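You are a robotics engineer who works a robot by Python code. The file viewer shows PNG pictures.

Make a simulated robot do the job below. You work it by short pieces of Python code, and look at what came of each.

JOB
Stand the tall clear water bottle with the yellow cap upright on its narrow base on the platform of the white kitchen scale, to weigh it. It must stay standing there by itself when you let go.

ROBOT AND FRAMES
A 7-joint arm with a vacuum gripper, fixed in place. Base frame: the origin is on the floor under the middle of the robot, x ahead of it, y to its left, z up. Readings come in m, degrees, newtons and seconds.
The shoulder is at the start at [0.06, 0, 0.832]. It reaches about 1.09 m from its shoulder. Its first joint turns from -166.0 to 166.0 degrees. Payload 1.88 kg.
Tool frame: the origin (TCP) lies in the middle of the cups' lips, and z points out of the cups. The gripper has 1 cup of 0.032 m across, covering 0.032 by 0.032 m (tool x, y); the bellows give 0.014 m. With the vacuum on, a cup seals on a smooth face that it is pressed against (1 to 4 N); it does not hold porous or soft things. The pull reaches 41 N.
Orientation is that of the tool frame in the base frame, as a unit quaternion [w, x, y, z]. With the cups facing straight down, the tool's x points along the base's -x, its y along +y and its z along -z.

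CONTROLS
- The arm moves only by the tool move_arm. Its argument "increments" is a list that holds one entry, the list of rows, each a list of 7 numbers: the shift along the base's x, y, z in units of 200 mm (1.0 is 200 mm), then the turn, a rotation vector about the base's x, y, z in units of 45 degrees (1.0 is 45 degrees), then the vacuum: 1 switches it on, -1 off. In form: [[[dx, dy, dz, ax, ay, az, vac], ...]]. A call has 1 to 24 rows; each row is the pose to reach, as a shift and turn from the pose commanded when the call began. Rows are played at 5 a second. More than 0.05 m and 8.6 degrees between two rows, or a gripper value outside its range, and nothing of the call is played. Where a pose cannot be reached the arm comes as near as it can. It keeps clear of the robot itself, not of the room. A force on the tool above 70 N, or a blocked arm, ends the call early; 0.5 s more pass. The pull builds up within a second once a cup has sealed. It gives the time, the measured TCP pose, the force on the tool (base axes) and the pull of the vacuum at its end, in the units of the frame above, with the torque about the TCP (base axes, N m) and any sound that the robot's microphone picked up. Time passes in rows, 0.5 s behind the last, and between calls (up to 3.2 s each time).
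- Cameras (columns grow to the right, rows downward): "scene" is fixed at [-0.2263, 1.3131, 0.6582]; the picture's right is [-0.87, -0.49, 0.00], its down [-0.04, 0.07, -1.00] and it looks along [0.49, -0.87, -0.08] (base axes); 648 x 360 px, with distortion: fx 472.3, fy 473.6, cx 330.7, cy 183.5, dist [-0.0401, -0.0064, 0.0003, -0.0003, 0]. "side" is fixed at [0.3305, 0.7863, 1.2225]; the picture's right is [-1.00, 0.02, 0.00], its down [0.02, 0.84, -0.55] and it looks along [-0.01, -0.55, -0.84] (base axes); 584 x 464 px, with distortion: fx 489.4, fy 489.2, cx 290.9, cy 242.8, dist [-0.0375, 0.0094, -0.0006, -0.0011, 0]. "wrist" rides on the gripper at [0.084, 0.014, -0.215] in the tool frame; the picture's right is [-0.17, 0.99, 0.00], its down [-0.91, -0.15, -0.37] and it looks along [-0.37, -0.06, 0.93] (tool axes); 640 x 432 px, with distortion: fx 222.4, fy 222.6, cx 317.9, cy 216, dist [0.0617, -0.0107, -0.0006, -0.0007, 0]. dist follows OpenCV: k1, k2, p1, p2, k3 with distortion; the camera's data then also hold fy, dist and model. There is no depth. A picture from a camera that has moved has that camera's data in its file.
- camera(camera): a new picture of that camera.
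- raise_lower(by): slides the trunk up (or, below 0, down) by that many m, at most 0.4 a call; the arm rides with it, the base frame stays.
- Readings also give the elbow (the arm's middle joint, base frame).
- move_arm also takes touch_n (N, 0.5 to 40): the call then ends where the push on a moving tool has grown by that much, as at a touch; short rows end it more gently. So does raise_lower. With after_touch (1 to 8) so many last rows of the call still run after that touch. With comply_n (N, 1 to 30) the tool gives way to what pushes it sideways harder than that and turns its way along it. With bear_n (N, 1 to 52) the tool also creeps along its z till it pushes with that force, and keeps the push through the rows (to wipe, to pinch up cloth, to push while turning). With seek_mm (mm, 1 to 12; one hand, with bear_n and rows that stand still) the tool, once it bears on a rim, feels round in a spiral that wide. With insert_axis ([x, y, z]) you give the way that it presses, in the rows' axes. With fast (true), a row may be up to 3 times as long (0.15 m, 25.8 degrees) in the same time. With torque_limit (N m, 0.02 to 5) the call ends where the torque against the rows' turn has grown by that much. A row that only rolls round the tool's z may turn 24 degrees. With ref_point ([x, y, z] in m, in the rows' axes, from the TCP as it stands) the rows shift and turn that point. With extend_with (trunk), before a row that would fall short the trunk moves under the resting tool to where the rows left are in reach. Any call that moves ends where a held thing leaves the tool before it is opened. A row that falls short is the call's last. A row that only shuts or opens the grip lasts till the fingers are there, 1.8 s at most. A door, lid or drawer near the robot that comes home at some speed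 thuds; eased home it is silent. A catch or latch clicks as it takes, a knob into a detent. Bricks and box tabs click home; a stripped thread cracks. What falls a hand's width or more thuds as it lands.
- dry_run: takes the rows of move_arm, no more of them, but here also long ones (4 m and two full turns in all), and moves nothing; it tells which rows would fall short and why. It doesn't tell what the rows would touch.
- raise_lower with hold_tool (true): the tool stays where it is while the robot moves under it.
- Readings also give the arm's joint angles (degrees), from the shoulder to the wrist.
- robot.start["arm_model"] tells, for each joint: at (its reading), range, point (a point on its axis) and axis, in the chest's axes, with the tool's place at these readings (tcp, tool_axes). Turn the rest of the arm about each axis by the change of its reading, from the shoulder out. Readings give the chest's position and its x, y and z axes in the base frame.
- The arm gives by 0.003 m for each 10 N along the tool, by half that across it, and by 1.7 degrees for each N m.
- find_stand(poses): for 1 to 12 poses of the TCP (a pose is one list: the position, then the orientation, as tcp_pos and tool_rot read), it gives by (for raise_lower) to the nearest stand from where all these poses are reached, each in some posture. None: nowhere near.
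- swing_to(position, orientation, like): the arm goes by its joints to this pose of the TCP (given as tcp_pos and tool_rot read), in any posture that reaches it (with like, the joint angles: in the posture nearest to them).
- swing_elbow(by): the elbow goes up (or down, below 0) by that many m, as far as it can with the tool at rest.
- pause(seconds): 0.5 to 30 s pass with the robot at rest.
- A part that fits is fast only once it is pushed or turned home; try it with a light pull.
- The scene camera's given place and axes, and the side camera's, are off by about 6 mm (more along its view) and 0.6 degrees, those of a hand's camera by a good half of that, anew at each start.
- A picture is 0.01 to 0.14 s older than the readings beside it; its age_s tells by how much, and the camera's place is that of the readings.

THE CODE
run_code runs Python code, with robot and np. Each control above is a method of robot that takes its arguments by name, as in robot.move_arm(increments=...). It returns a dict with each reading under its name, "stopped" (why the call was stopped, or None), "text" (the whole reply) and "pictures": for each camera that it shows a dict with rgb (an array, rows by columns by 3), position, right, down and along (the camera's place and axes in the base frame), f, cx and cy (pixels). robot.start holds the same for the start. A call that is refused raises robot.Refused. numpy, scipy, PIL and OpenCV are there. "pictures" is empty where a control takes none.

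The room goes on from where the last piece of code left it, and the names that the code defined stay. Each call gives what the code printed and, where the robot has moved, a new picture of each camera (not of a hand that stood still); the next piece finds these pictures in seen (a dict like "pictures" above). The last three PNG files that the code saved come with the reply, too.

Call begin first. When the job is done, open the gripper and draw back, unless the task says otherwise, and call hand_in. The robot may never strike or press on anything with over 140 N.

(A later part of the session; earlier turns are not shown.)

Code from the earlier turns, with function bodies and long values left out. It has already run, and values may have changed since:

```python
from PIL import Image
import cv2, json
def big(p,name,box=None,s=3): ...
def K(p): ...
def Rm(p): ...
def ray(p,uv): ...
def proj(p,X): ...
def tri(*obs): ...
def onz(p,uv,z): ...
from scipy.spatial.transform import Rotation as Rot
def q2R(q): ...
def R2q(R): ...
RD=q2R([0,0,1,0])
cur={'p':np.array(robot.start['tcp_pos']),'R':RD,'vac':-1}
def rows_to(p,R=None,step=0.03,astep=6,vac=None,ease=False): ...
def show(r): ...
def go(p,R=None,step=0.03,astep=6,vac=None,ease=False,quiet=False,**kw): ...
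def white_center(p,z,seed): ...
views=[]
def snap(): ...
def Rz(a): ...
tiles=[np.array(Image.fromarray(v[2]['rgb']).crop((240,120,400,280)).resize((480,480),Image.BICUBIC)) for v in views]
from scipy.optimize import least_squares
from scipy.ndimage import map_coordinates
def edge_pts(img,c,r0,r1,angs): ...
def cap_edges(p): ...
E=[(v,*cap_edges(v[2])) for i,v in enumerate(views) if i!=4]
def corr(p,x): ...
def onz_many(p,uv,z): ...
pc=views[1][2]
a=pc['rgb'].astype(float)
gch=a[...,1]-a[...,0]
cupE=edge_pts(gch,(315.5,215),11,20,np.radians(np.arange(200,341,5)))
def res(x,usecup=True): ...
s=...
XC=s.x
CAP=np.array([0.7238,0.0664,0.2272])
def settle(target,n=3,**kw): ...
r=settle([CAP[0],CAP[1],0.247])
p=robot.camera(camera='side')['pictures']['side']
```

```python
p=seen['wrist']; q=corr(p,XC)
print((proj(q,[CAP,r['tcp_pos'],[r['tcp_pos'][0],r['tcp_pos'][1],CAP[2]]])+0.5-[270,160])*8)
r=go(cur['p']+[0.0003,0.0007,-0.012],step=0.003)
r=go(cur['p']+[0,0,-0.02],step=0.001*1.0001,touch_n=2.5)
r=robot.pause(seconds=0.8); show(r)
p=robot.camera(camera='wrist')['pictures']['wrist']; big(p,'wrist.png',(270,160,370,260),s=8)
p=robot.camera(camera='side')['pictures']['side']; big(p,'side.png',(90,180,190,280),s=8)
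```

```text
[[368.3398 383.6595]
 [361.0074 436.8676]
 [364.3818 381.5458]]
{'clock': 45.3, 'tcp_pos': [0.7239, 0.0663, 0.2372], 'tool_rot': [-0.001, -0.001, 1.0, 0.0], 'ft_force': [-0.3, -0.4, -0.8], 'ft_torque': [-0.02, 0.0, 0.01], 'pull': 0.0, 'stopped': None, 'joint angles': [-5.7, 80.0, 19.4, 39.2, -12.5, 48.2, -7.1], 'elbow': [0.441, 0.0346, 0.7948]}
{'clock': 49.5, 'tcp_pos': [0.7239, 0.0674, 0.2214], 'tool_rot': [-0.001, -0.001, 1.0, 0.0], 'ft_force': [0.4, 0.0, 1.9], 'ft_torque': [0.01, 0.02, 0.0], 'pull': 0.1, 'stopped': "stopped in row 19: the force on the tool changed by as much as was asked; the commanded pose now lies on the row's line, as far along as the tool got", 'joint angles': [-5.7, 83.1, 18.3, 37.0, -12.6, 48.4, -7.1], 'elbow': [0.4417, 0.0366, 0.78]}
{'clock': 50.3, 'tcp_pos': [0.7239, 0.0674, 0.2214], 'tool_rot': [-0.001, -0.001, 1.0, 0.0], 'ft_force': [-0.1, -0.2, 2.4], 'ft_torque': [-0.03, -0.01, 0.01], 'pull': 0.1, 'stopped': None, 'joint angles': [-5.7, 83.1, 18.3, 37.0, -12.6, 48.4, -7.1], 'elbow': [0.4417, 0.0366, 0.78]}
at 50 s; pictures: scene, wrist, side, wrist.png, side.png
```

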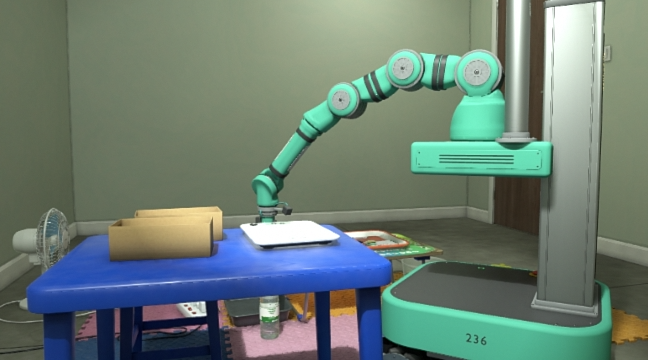

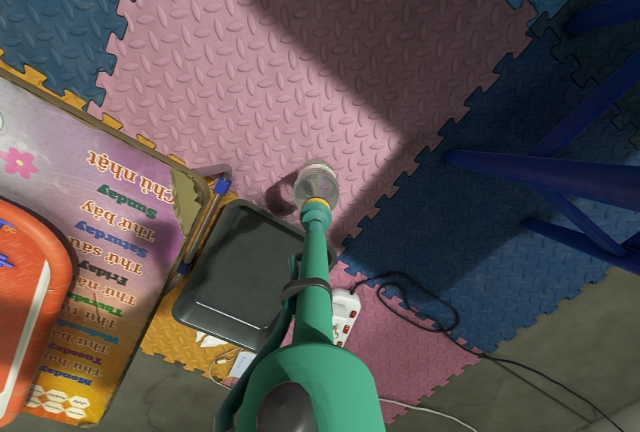

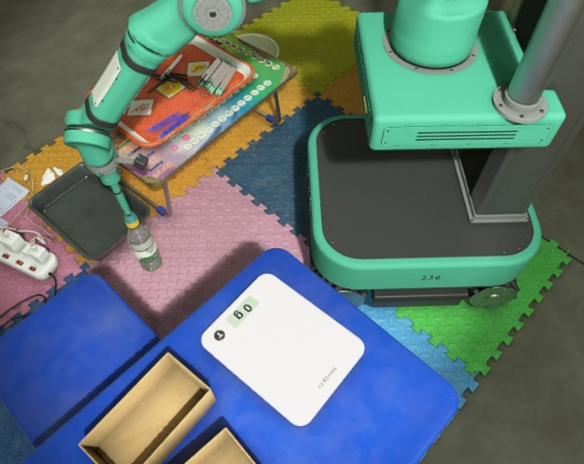

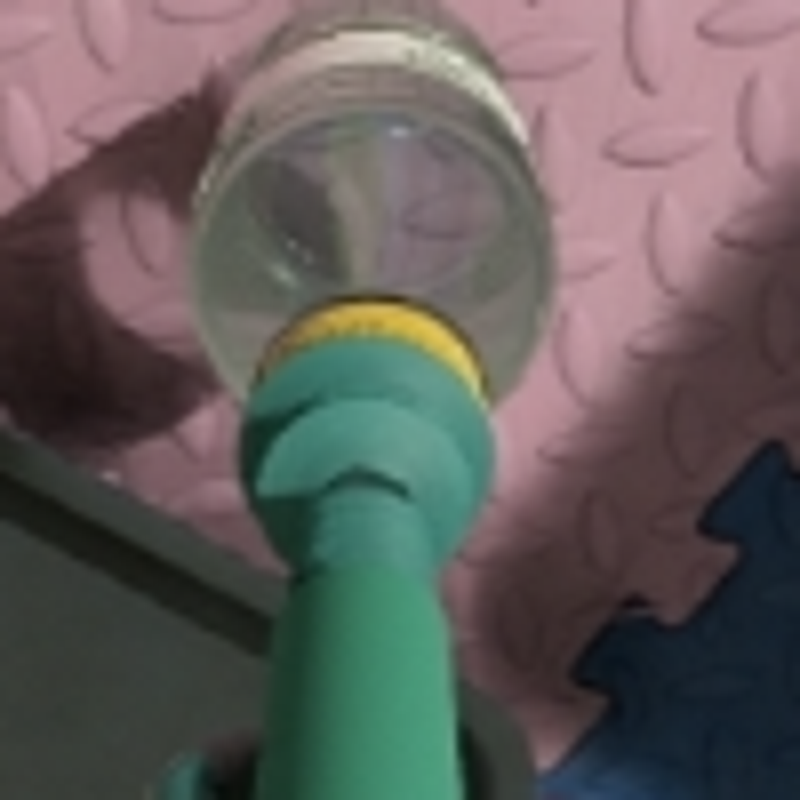

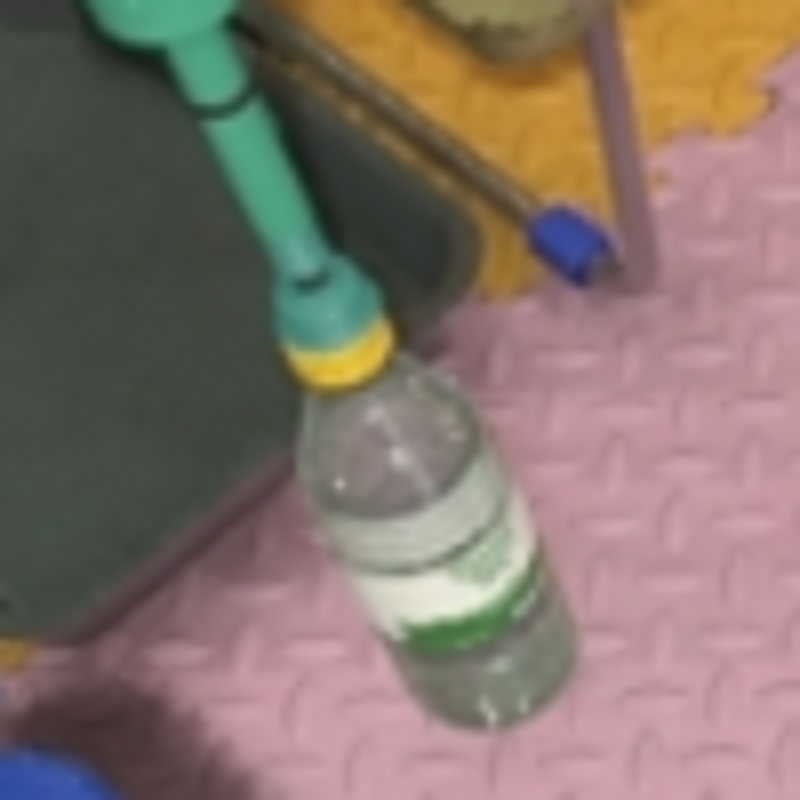

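```python
r=robot.move_arm(increments=[[[0,0,0,0,0,0,1]]*6]); cur['vac']=1; show(r)
r=robot.pause(seconds=1.0); show(r); print(r['text'])
```

```text
{'clock': 52.0, 'tcp_pos': [0.7227, 0.0671, 0.2274], 'tool_rot': [0.0, -0.001, 1.0, 0.0], 'ft_force': [0.5, 0.2, -4.6], 'ft_torque': [0.01, 0.0, 0.0], 'pull': 40.7, 'stopped': None, 'joint angles': [-5.7, 81.9, 18.7, 37.8, -12.6, 48.4, -7.1], 'elbow': [0.4437, 0.039, 0.7847]}
{'clock': 53.0, 'tcp_pos': [0.7226, 0.0671, 0.2274], 'tool_rot': [0.0, -0.001, 1.0, 0.0], 'ft_force': [0.2, -0.3, -5.2], 'ft_torque': [0.0, -0.01, 0.01], 'pull': 40.3, 'stopped': None, 'joint angles': [-5.7, 81.9, 18.7, 37.8, -12.6, 48.4, -7.1], 'elbow': [0.4437, 0.039, 0.7847]}
clock: 53.0
tcp_pos: [0.7226, 0.0671, 0.2274]
tool_rot: [0.0, -0.001, 1.0, 0.0]
ft_force: [0.2, -0.3, -5.2]
mean force: [0.23, -0.22, -5.02]
ft_torque: [0.0, -0.01, 0.01]
pull: 40.3
joint angles: [-5.7, 81.9, 18.7, 37.8, -12.6, 48.4, -7.1]
elbow: [0.4437, 0.039, 0.7847]
trunk travel left (down, up): [-0.275, 0.315]
chest position: [0.0009, -0.0001, 0.8423]
chest axes: [[1.0, 0.0, 0.0001], [0.0, 1.0, -0.0004], [-0.0001, 0.0004, 1.0]]
at 53 s; pictures: scene, wrist, side
```

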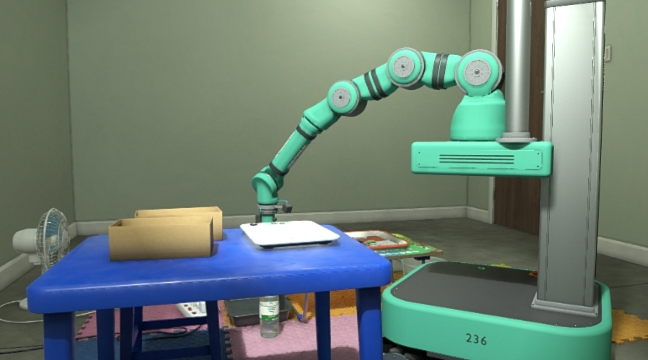

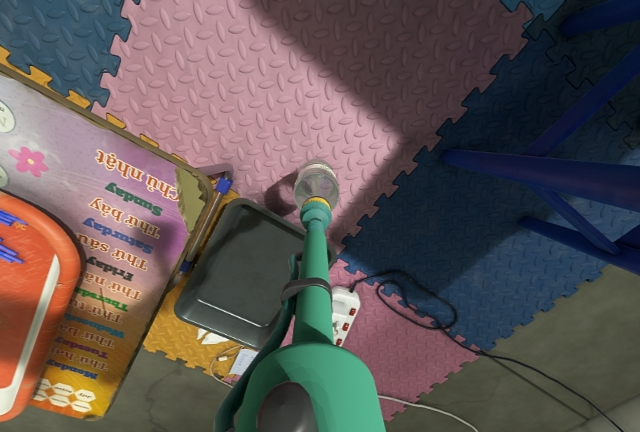

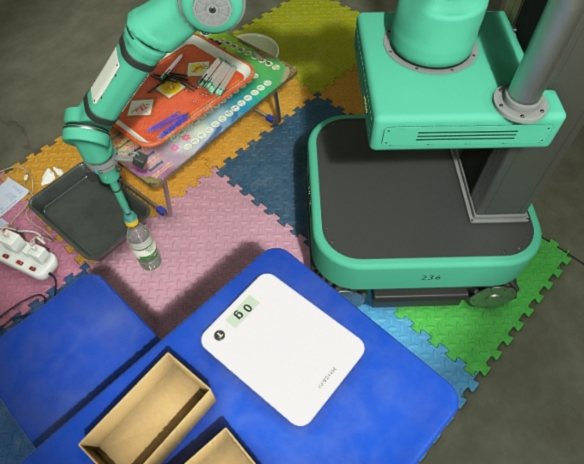

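```python
cur['p']=np.array(r['tcp_pos']); cur['R']=RD
r=go(cur['p']+[0,0,0.06],step=0.01,ease=True)
r=robot.pause(seconds=1.0); print(r['text'])
p=robot.camera(camera='scene')['pictures']['scene']; big(p,'scene.png',(220,260,320,350),s=8)
p=robot.camera(camera='side')['pictures']['side']; big(p,'side.png',(90,170,190,280),s=8)
```

```text
{'clock': 55.4, 'tcp_pos': [0.7246, 0.0663, 0.2909], 'tool_rot': [0.0, -0.001, 1.0, 0.0], 'ft_force': [0.6, -0.5, -5.1], 'ft_torque': [-0.02, -0.02, 0.01], 'pull': 40.3, 'stopped': None, 'joint angles': [-5.8, 71.2, 21.7, 45.4, -12.7, 48.6, -7.1], 'elbow': [0.4422, 0.0386, 0.8481]}
clock: 56.4
tcp_pos: [0.7244, 0.0663, 0.2905]
tool_rot: [-0.001, -0.001, 1.0, 0.0]
ft_force: [0.9, -1.2, -5.8]
mean force: [0.43, 0.2, -4.89]
ft_torque: [0.0, 0.02, 0.03]
pull: 40.9
joint angles: [-5.8, 71.3, 21.7, 45.3, -12.7, 48.6, -7.1]
elbow: [0.4422, 0.0386, 0.8481]
trunk travel left (down, up): [-0.275, 0.315]
chest position: [0.0009, -0.0001, 0.8423]
chest axes: [[1.0, 0.0, 0.0001], [0.0, 1.0, -0.0004], [-0.0001, 0.0004, 1.0]]
at 56 s; pictures: scene, wrist, side, scene.png, side.png
```

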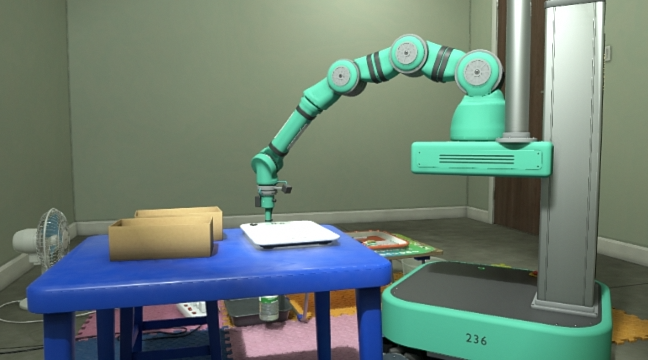

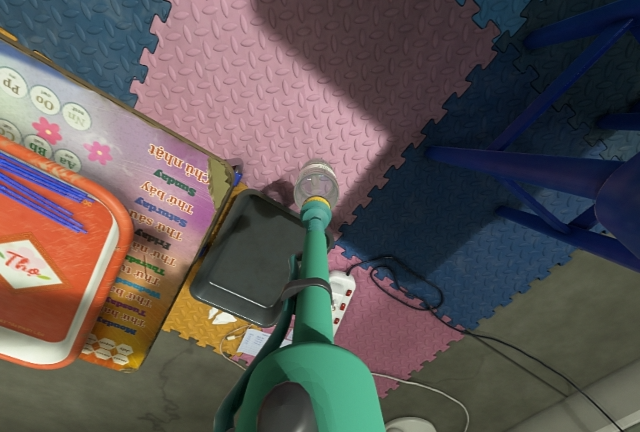

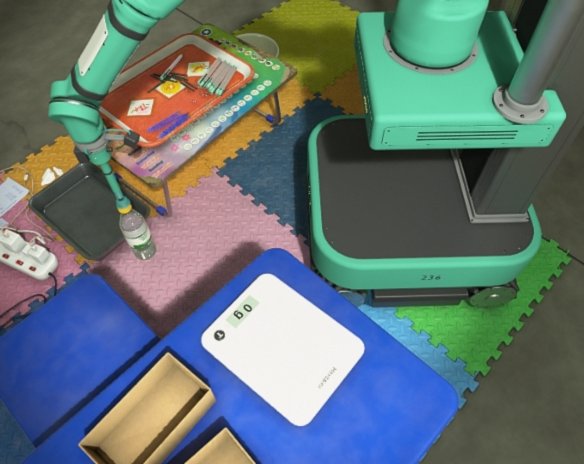

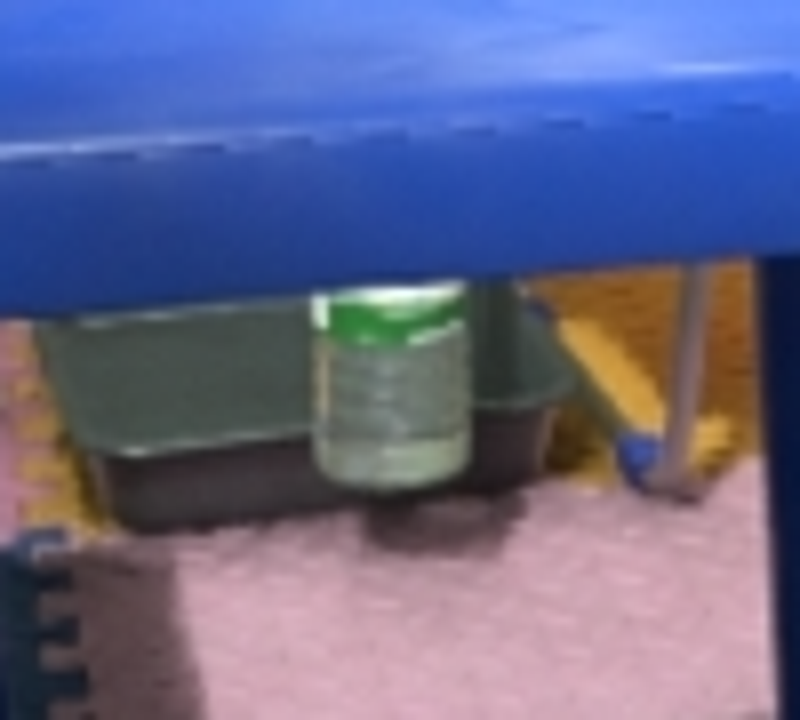

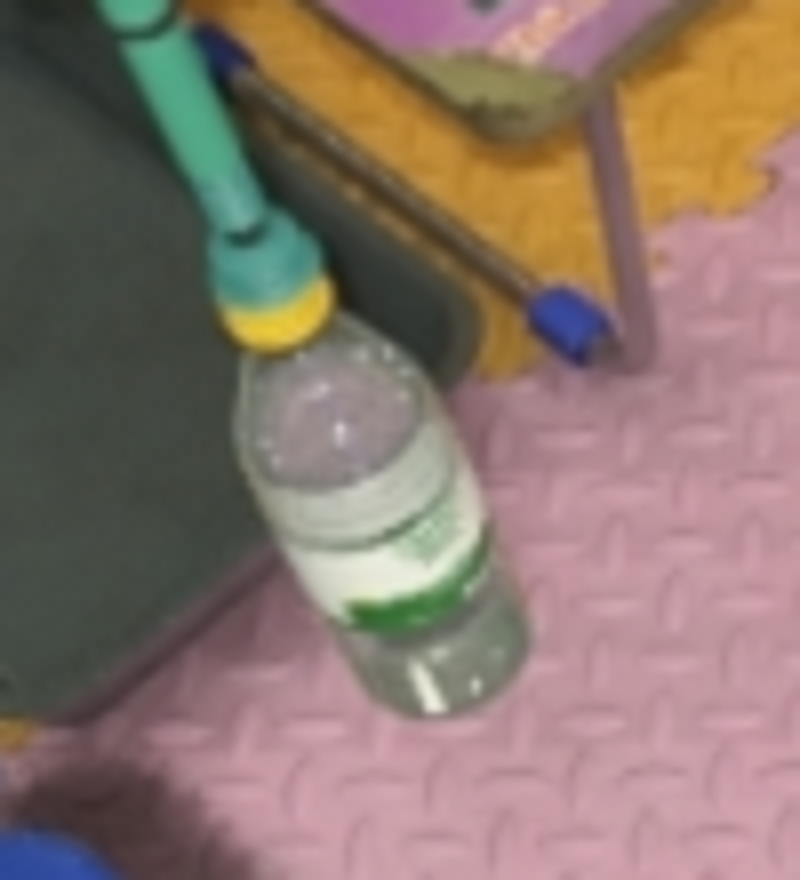

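```python
cur['p']=np.array(r['tcp_pos'])
r=go([0.70,0.07,0.54],step=0.02,ease=True)
assert not r['stopped'] and r['pull']>30
r=go([0.64,0.11,0.78],step=0.02,ease=True)
rows,_,_=rows_to([0.336,0.50,0.78],step=0.04)
print(robot.dry_run(increments=[rows])['text'])
r=robot.pause(seconds=0.5); show(r)
```

```text
{'clock': 60.9, 'tcp_pos': [0.7, 0.0711, 0.5385], 'tool_rot': [-0.001, -0.001, 1.0, 0.0], 'ft_force': [0.2, -1.1, -4.5], 'ft_torque': [0.04, -0.03, 0.01], 'pull': 40.5, 'stopped': None, 'joint angles': [-6.3, 39.5, 22.8, 66.2, -16.2, 60.3, -10.1], 'elbow': [0.3769, 0.035, 1.042]}
{'clock': 65.5, 'tcp_pos': [0.6391, 0.1101, 0.7799], 'tool_rot': [-0.001, -0.001, 1.0, 0.0], 'ft_force': [0.0, -1.0, -5.0], 'ft_torque': [-0.02, 0.02, 0.01], 'pull': 40.2, 'stopped': None, 'joint angles': [-10.8, 20.5, 14.4, 73.3, -24.7, 85.3, -14.1], 'elbow': [0.2731, 0.0393, 1.1572]}
every row is in reach
{'clock': 66.0, 'tcp_pos': [0.6391, 0.1102, 0.7799], 'tool_rot': [0.0, -0.001, 1.0, 0.0], 'ft_force': [0.7, -0.4, -4.6], 'ft_torque': [0.0, -0.01, 0.01], 'pull': 40.3, 'stopped': None, 'joint angles': [-10.8, 20.5, 14.4, 73.3, -24.7, 85.3, -14.1], 'elbow': [0.2754, 0.041, 1.1564]}
at 66 s; pictures: scene, wrist, side
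```

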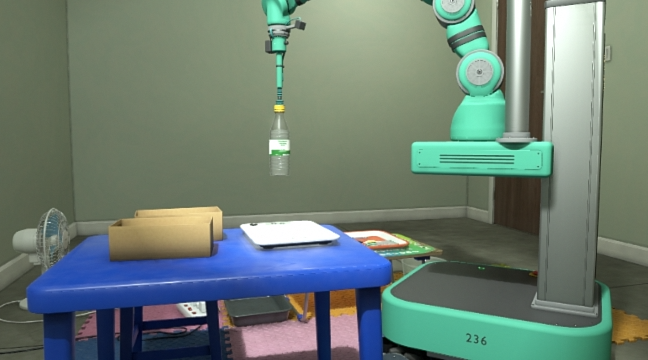

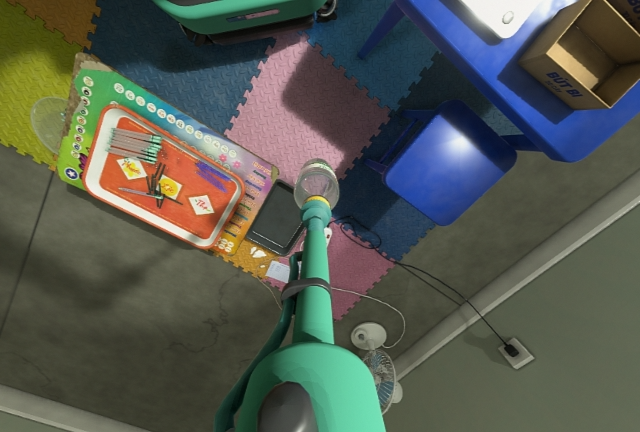

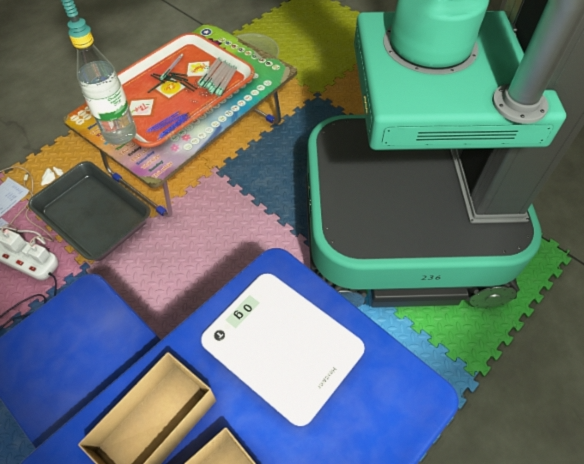

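```python
r=go([0.47,0.30,0.78],step=0.018,ease=True)
assert not r['stopped'] and r['pull']>30
r=go([0.338,0.501,0.78],step=0.018,ease=True)
assert not r['stopped'] and r['pull']>30
r=go([0.338,0.501,0.73],step=0.01,ease=True,touch_n=3)
r=robot.pause(seconds=1.5); print(r['text'])
p=robot.camera(camera='scene')['pictures']['scene']; big(p,'scene.png',(210,90,370,270),s=5)
```

```text
{'clock': 70.9, 'tcp_pos': [0.4698, 0.3003, 0.779], 'tool_rot': [0.0, -0.001, 1.0, 0.0], 'ft_force': [0.2, -0.2, -5.5], 'ft_torque': [0.03, 0.0, -0.02], 'pull': 40.6, 'stopped': None, 'joint angles': [-36.2, 5.8, 20.0, 87.6, -22.3, 78.8, 13.7], 'elbow': [0.1738, 0.0849, 1.1889]}
{'clock': 75.6, 'tcp_pos': [0.3373, 0.5015, 0.7796], 'tool_rot': [0.0, -0.001, 1.0, 0.0], 'ft_force': [1.0, 0.9, -4.6], 'ft_torque': [-0.01, -0.04, 0.01], 'pull': 40.7, 'stopped': None, 'joint angles': [-61.0, 16.4, 17.6, 75.3, -24.1, 83.9, 36.7], 'elbow': [0.1583, 0.1777, 1.1674]}
{'clock': 78.2, 'tcp_pos': [0.3364, 0.5011, 0.729], 'tool_rot': [-0.001, -0.001, 1.0, 0.0], 'ft_force': [0.3, 0.3, -5.6], 'ft_torque': [0.02, -0.01, -0.01], 'pull': 40.7, 'stopped': None, 'joint angles': [-61.0, 16.9, 21.1, 77.3, -21.4, 76.3, 39.4], 'elbow': [0.1614, 0.1857, 1.1545]}
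clock: 79.7
tcp_pos: [0.3365, 0.5012, 0.7294]
tool_rot: [0.0, -0.001, 1.0, 0.0]
ft_force: [0.3, 0.1, -4.1]
mean force: [0.16, -0.03, -5.03]
ft_torque: [0.0, 0.0, 0.0]
pull: 40.9
joint angles: [-61.0, 16.9, 21.1, 77.4, -21.4, 76.3, 39.4]
elbow: [0.1614, 0.1857, 1.1545]
trunk travel left (down, up): [-0.275, 0.315]
chest position: [0.0006, -0.0, 0.8423]
chest axes: [[1.0, 0.0, 0.0005], [0.0, 1.0, -0.0005], [-0.0005, 0.0005, 1.0]]
at 80 s; pictures: scene, wrist, side, scene.png
```

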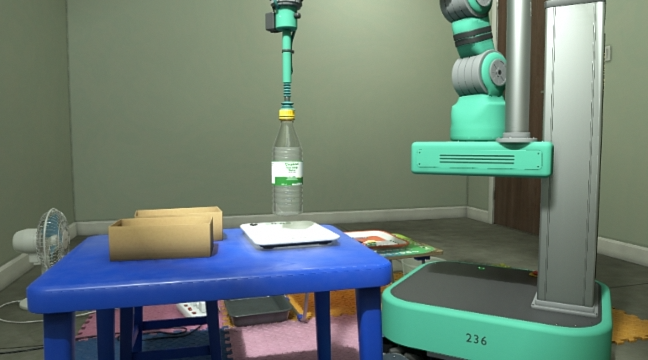

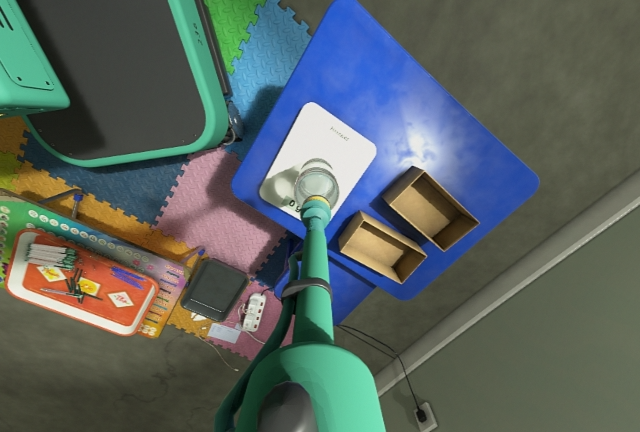

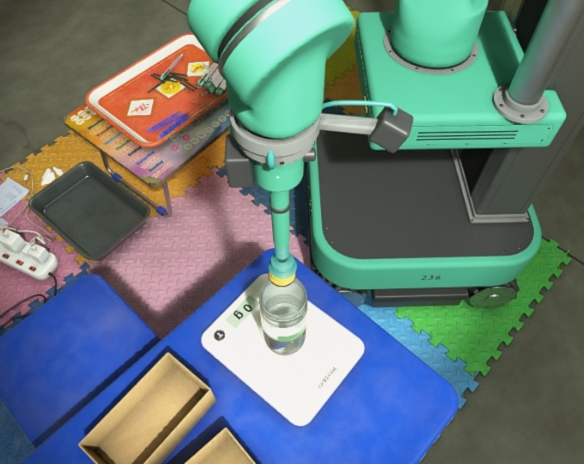

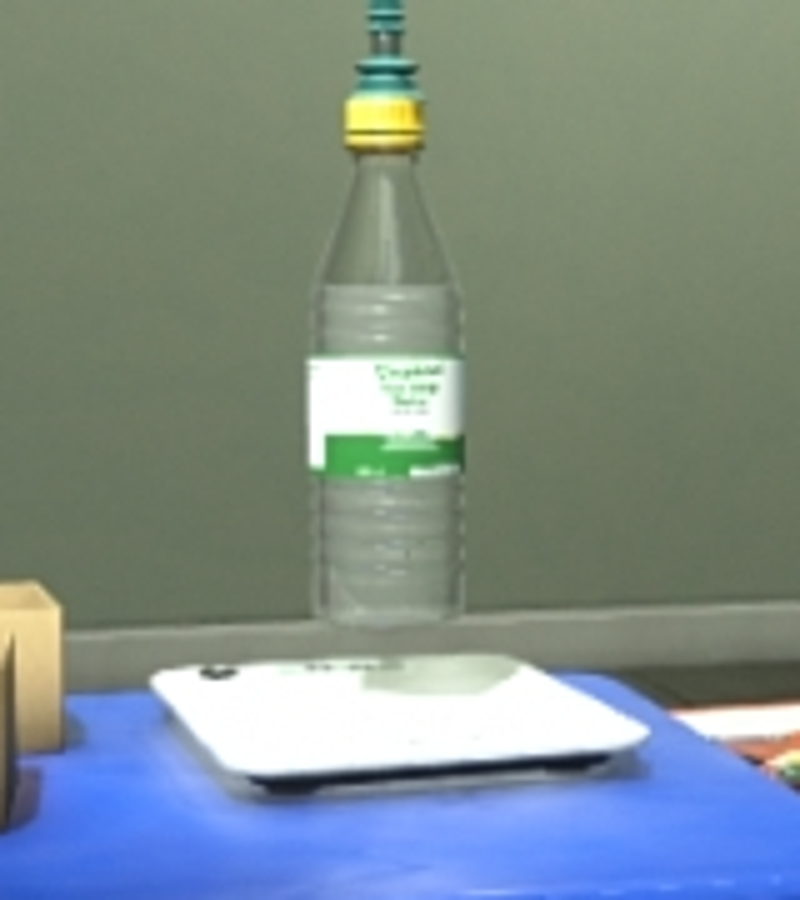

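```python
r=go(cur['p']+[0,0,-0.022],step=0.002,touch_n=3)
if not r['stopped']:
    r=go(cur['p']+[0,0,-0.0235],step=0.001,touch_n=3.5)
r=robot.pause(seconds=1.0); print(r['text'])
p=robot.camera(camera='scene')['pictures']['scene']; big(p,'scene.png',(210,90,370,270),s=5)
p=robot.camera(camera='side')['pictures']['side']; big(p,'side.png',(190,240,380,440),s=5)
```

```text
{'clock': 82.5, 'tcp_pos': [0.3377, 0.5015, 0.7079], 'tool_rot': [0.0, -0.001, 1.0, 0.0], 'ft_force': [0.0, -0.1, -5.0], 'ft_torque': [0.01, 0.03, 0.0], 'pull': 41.2, 'stopped': None, 'joint angles': [-61.0, 17.4, 22.5, 78.0, -20.3, 73.1, 40.5], 'elbow': [0.1642, 0.188, 1.1472]}
{'clock': 86.1, 'tcp_pos': [0.3381, 0.5006, 0.7031], 'tool_rot': [-0.001, -0.001, 1.0, 0.0], 'ft_force': [0.7, -0.5, -4.3], 'ft_torque': [0.03, 0.0, -0.03], 'pull': 40.4, 'stopped': "stopped in row 16: the force on the tool changed by as much as was asked; the commanded pose now lies on the row's line, as far along as the tool got", 'joint angles': [-61.0, 17.5, 22.7, 78.1, -20.1, 72.7, 40.6], 'elbow': [0.1669, 0.189, 1.1483]}
clock: 87.1
tcp_pos: [0.3382, 0.5007, 0.7033]
tool_rot: [0.0, -0.001, 1.0, 0.0]
ft_force: [0.1, -0.2, -4.5]
mean force: [0.34, -0.12, -4.62]
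ft_torque: [0.0, 0.03, 0.01]
pull: 40.6
joint angles: [-61.0, 17.5, 22.7, 78.1, -20.1, 72.6, 40.6]
elbow: [0.1622, 0.1899, 1.1497]
trunk travel left (down, up): [-0.275, 0.315]
chest position: [0.0006, -0.0, 0.8423]
chest axes: [[1.0, 0.0, 0.0005], [0.0, 1.0, -0.0005], [-0.0005, 0.0005, 1.0]]
at 87 s; pictures: scene, wrist, side, scene.png, side.png
```

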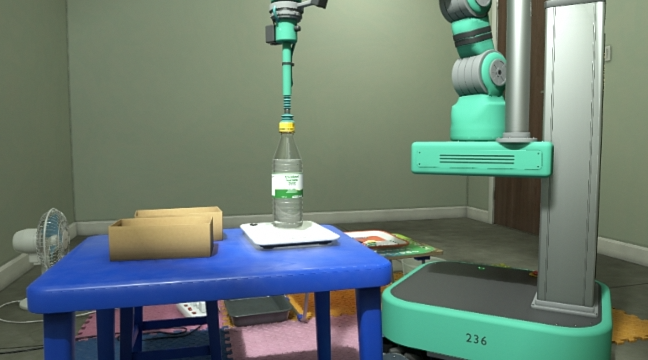

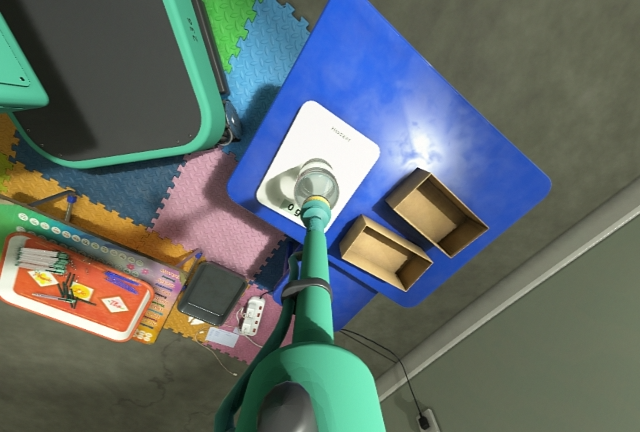

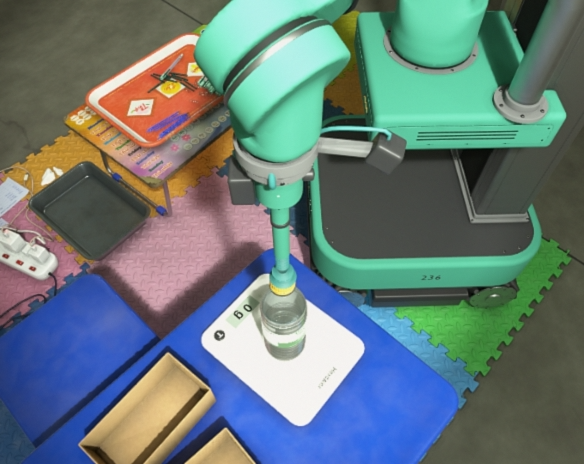

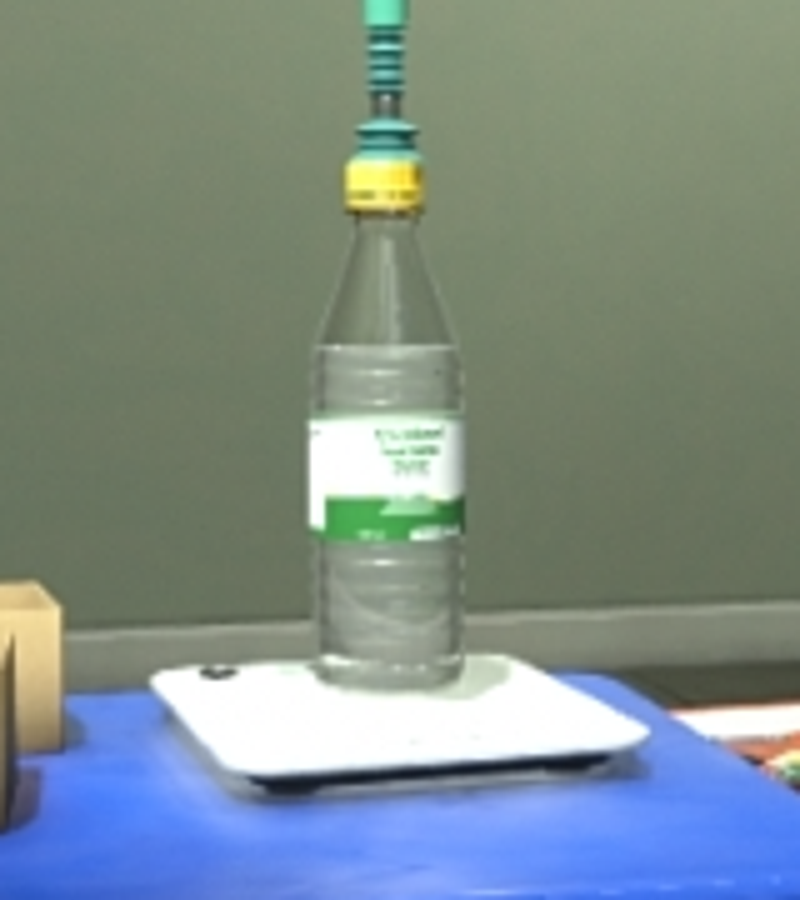

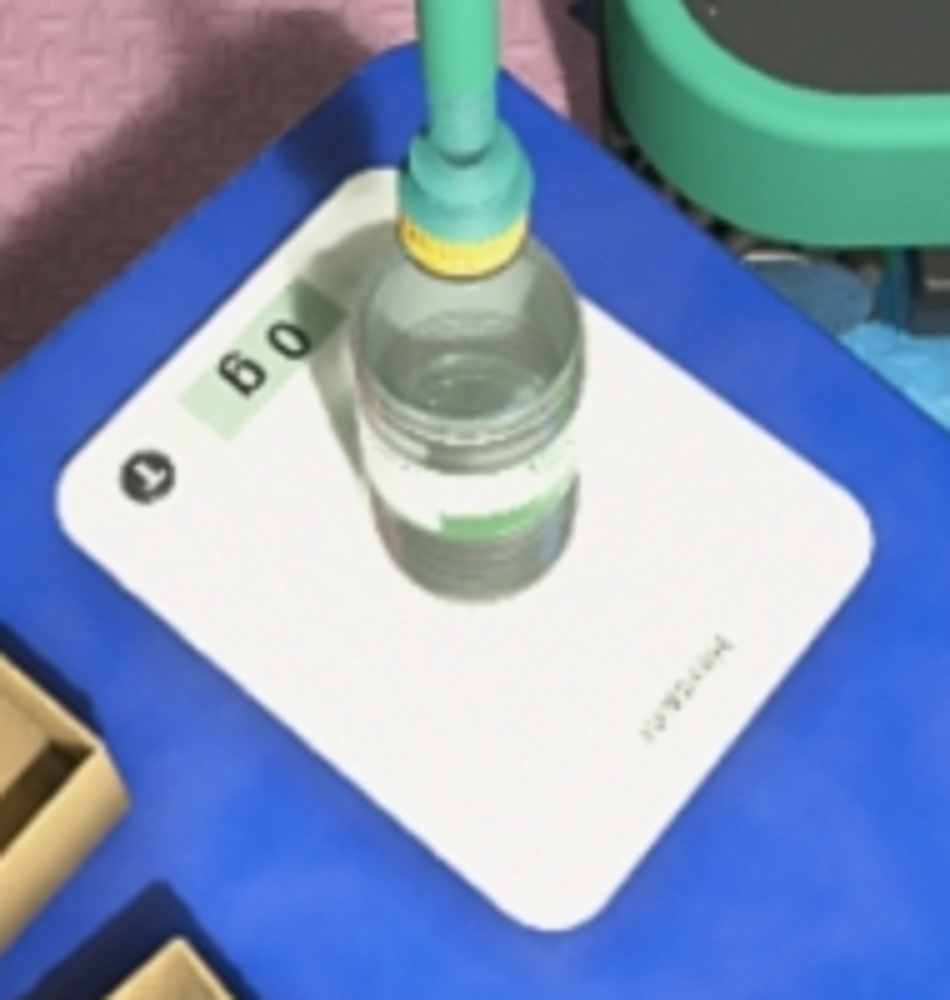

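```python
cur['p']=np.array(r['tcp_pos']); cur['R']=RD
for i in range(16):
    dz=0.002 if i<3 else 0.001
    r=go(cur['p']+[0,0,-dz],step=0.001,quiet=True)
    st=r['stopped']
    r=robot.pause(seconds=0.8); f=r['mean force']; print(r['tcp_pos'],f,r['ft_torque'],r['pull'],st)
    if f[2]>-0.8 or st: break
p=robot.camera(camera='scene')['pictures']['scene']; big(p,'scene.png',(210,90,370,270),s=5)
p=robot.camera(camera='side')['pictures']['side']; big(p,'side.png',(190,240,380,440),s=5)
```

```text
[0.337, 0.5025, 0.7028] [0.08, 0.18, -5.2] [0.0, 0.01, 0.0] 40.7 None
[0.3376, 0.5019, 0.6987] [0.01, -0.03, -5.2] [0.03, 0.03, 0.05] 41.1 None
[0.3391, 0.5023, 0.6973] [0.28, 0.15, -5.33] [0.03, 0.0, -0.02] 41.3 None
[0.3371, 0.5027, 0.6974] [0.44, 0.11, -5.19] [0.04, -0.02, 0.02] 41.0 None
[0.3373, 0.5009, 0.6952] [0.09, -0.11, -4.82] [0.01, 0.02, 0.0] 40.7 None
[0.337, 0.5011, 0.6951] [0.54, -0.53, -2.57] [-0.01, 0.01, -0.02] 40.2 None
[0.3375, 0.5009, 0.6948] [0.43, -0.17, 0.22] [0.0, 0.03, 0.0] 40.6 None
at 98 s; pictures: scene, wrist, side, scene.png, side.png
```

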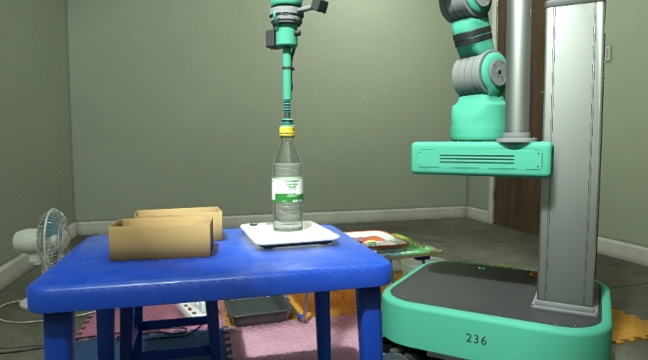

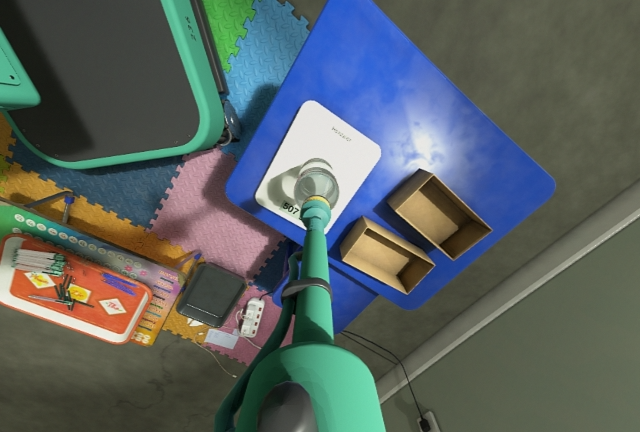

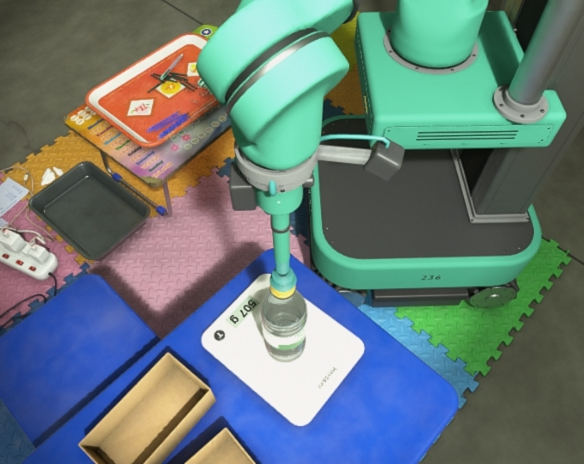

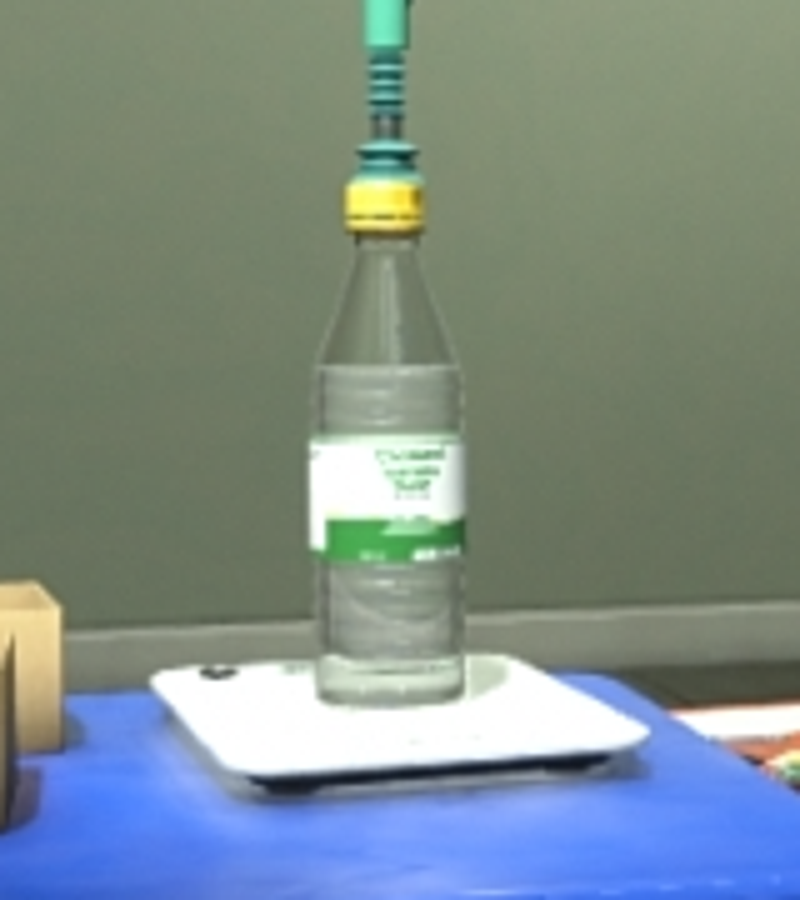

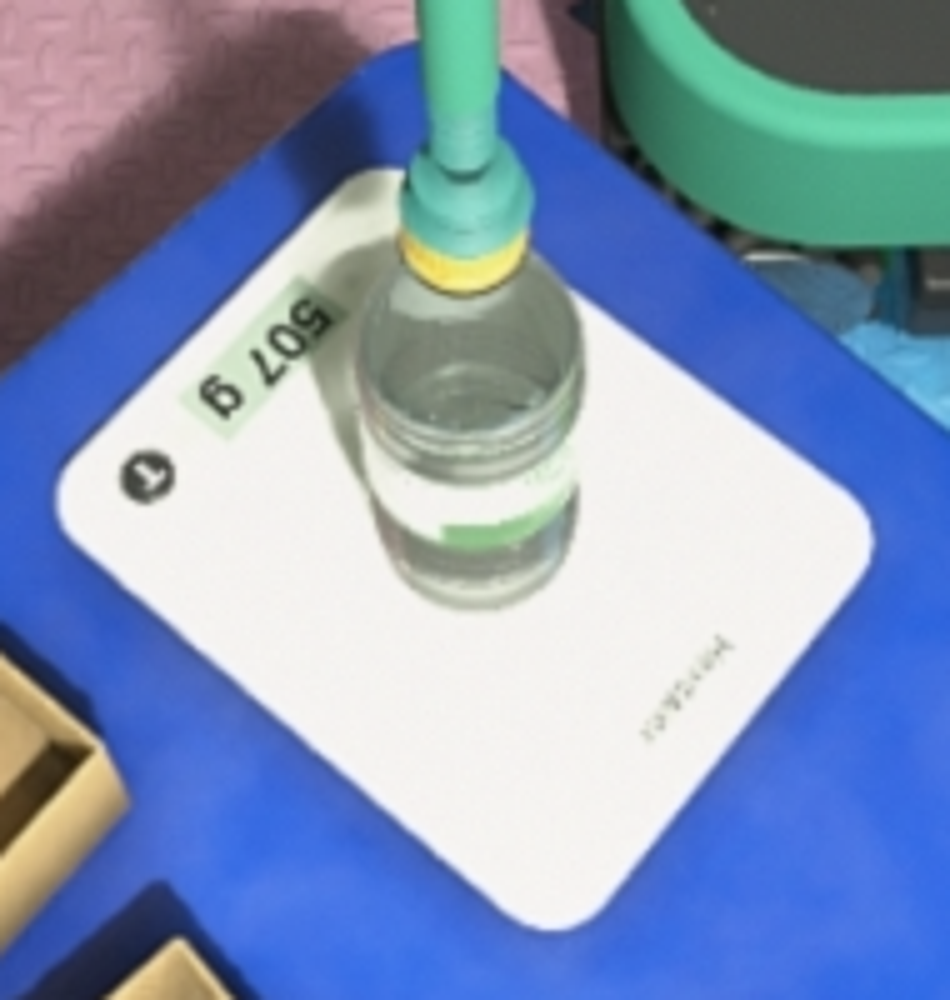

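```python
r=robot.move_arm(increments=[[[0,0,0,0,0,0,-1]]*8]); cur['vac']=-1; show(r)
r=robot.pause(seconds=1.0); show(r)
assert r['pull']<1.5
r=go(cur['p']+[0,0,0.02],step=0.002)
r=go(cur['p']+[0,0,0.08],step=0.015,ease=True)
r=robot.pause(seconds=2.0); show(r)
p=robot.camera(camera='scene')['pictures']['scene']; big(p,'scene.png',(210,60,370,270),s=4)
p=robot.camera(camera='side')['pictures']['side']; big(p,'side.png',(190,200,380,440),s=4)
```

```text
{'clock': 100.0, 'tcp_pos': [0.3375, 0.5033, 0.6858], 'tool_rot': [0.0, -0.001, 1.0, 0.001], 'ft_force': [-0.4, -0.4, 3.6], 'ft_torque': [0.01, -0.01, 0.03], 'pull': 0.0, 'stopped': None, 'joint angles': [-61.0, 18.0, 23.9, 78.5, -19.2, 70.0, 41.6], 'elbow': [0.1697, 0.1945, 1.1419]}
{'clock': 101.0, 'tcp_pos': [0.3375, 0.5033, 0.6858], 'tool_rot': [0.0, -0.001, 1.0, 0.001], 'ft_force': [0.3, -0.6, 2.9], 'ft_torque': [0.02, 0.0, -0.01], 'pull': 0.0, 'stopped': None, 'joint angles': [-61.0, 17.9, 23.9, 78.5, -19.2, 70.0, 41.6], 'elbow': [0.1697, 0.1945, 1.1419]}
{'clock': 104.4, 'tcp_pos': [0.3376, 0.5011, 0.7049], 'tool_rot': [-0.001, -0.001, 1.0, 0.0], 'ft_force': [-0.2, -0.5, -0.2], 'ft_torque': [0.01, -0.01, 0.0], 'pull': 0.0, 'stopped': None, 'joint angles': [-60.9, 17.2, 22.8, 78.3, -20.1, 72.6, 40.6], 'elbow': [0.1629, 0.1908, 1.1501]}
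{'clock': 106.6, 'tcp_pos': [0.3372, 0.5032, 0.7847], 'tool_rot': [-0.001, -0.001, 1.0, 0.0], 'ft_force': [-0.4, -0.7, 0.4], 'ft_torque': [0.02, -0.02, -0.02], 'pull': 0.1, 'stopped': None, 'joint angles': [-61.0, 16.2, 17.4, 75.0, -24.5, 84.7, 36.3], 'elbow': [0.1562, 0.174, 1.1652]}
{'clock': 108.6, 'tcp_pos': [0.3373, 0.5033, 0.7846], 'tool_rot': [-0.001, -0.001, 1.0, 0.0], 'ft_force': [0.7, 0.4, 0.2], 'ft_torque': [0.04, 0.02, 0.0], 'pull': 0.0, 'stopped': None, 'joint angles': [-61.0, 16.2, 17.4, 75.0, -24.5, 84.7, 36.3], 'elbow': [0.1562, 0.174, 1.1652]}
at 109 s; pictures: scene, wrist, side, scene.png, side.png
```

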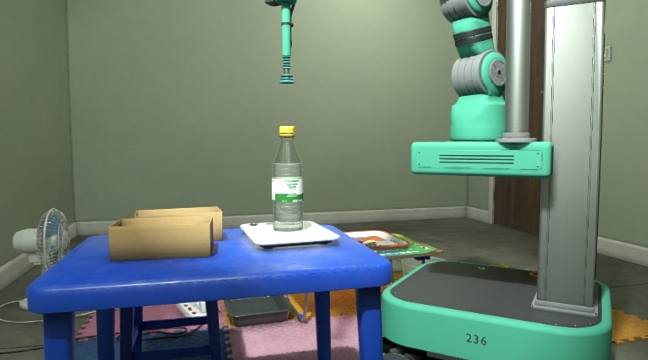

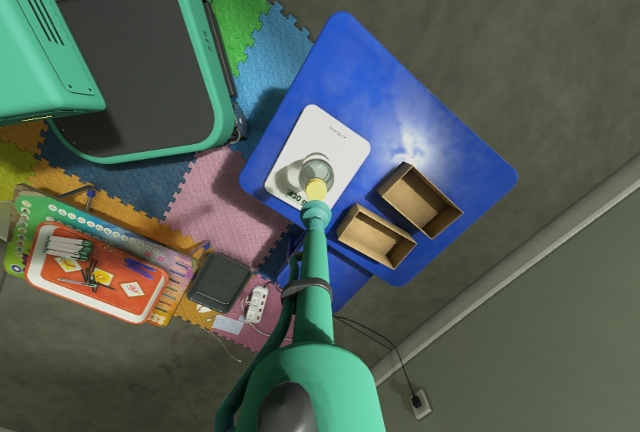

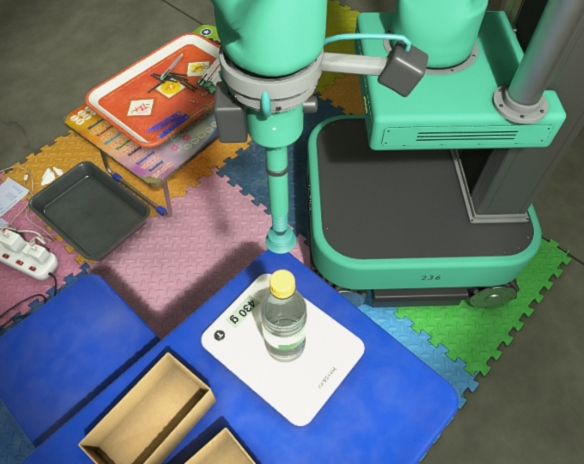

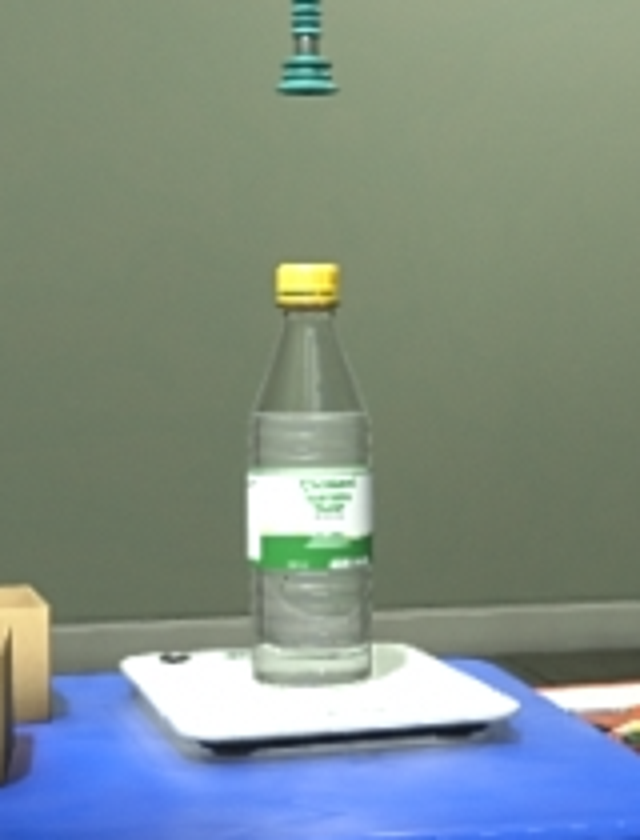

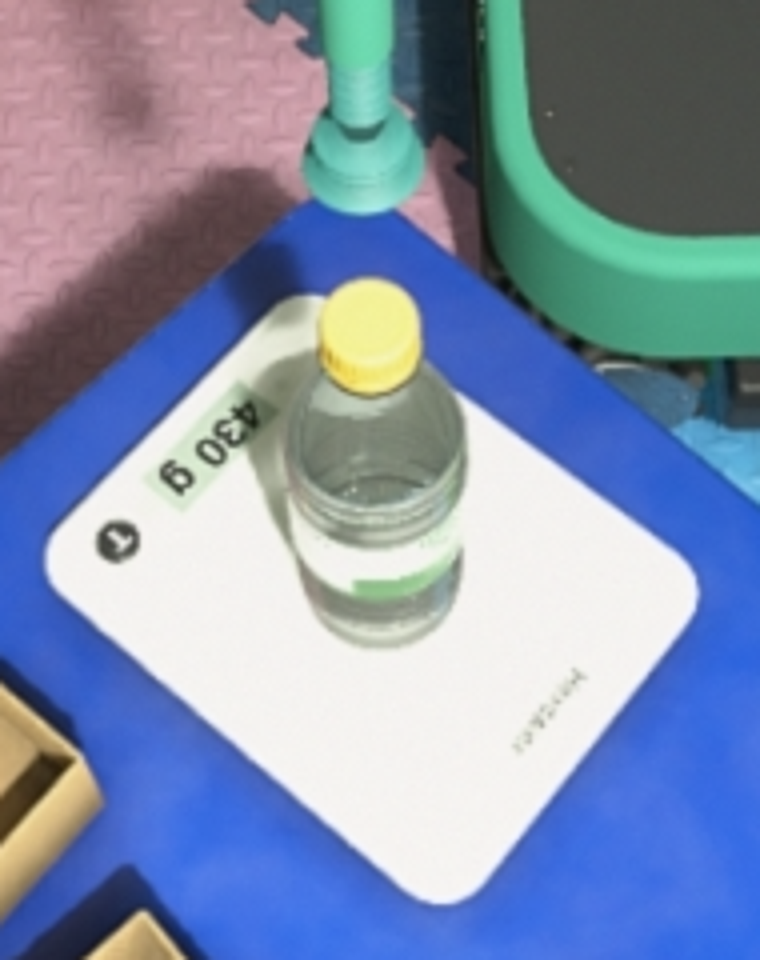

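```python
r=go([0.52,0.20,0.82],step=0.035,ease=True)
r=robot.pause(seconds=5.0); show(r)
p=robot.camera(camera='side')['pictures']['side']; big(p,'side.png',(190,240,380,440),s=4)
```

```text
{'clock': 112.3, 'tcp_pos': [0.5208, 0.1997, 0.8187], 'tool_rot': [-0.001, -0.001, 1.0, 0.0], 'ft_force': [0.6, 0.0, -0.4], 'ft_torque': [0.03, -0.02, -0.03], 'pull': 0.1, 'stopped': None, 'joint angles': [-23.4, 4.5, 17.3, 86.4, -24.6, 85.2, -1.4], 'elbow': [0.1779, 0.0508, 1.1993]}
{'clock': 117.3, 'tcp_pos': [0.5206, 0.2, 0.8186], 'tool_rot': [-0.001, -0.001, 1.0, 0.0], 'ft_force': [-0.6, -0.6, 0.1], 'ft_torque': [0.01, 0.0, 0.01], 'pull': 0.0, 'stopped': None, 'joint angles': [-23.5, 4.5, 17.3, 86.5, -24.7, 85.2, -1.4], 'elbow': [0.1779, 0.0508, 1.1993]}
at 117 s; pictures: scene, wrist, side, side.png
```

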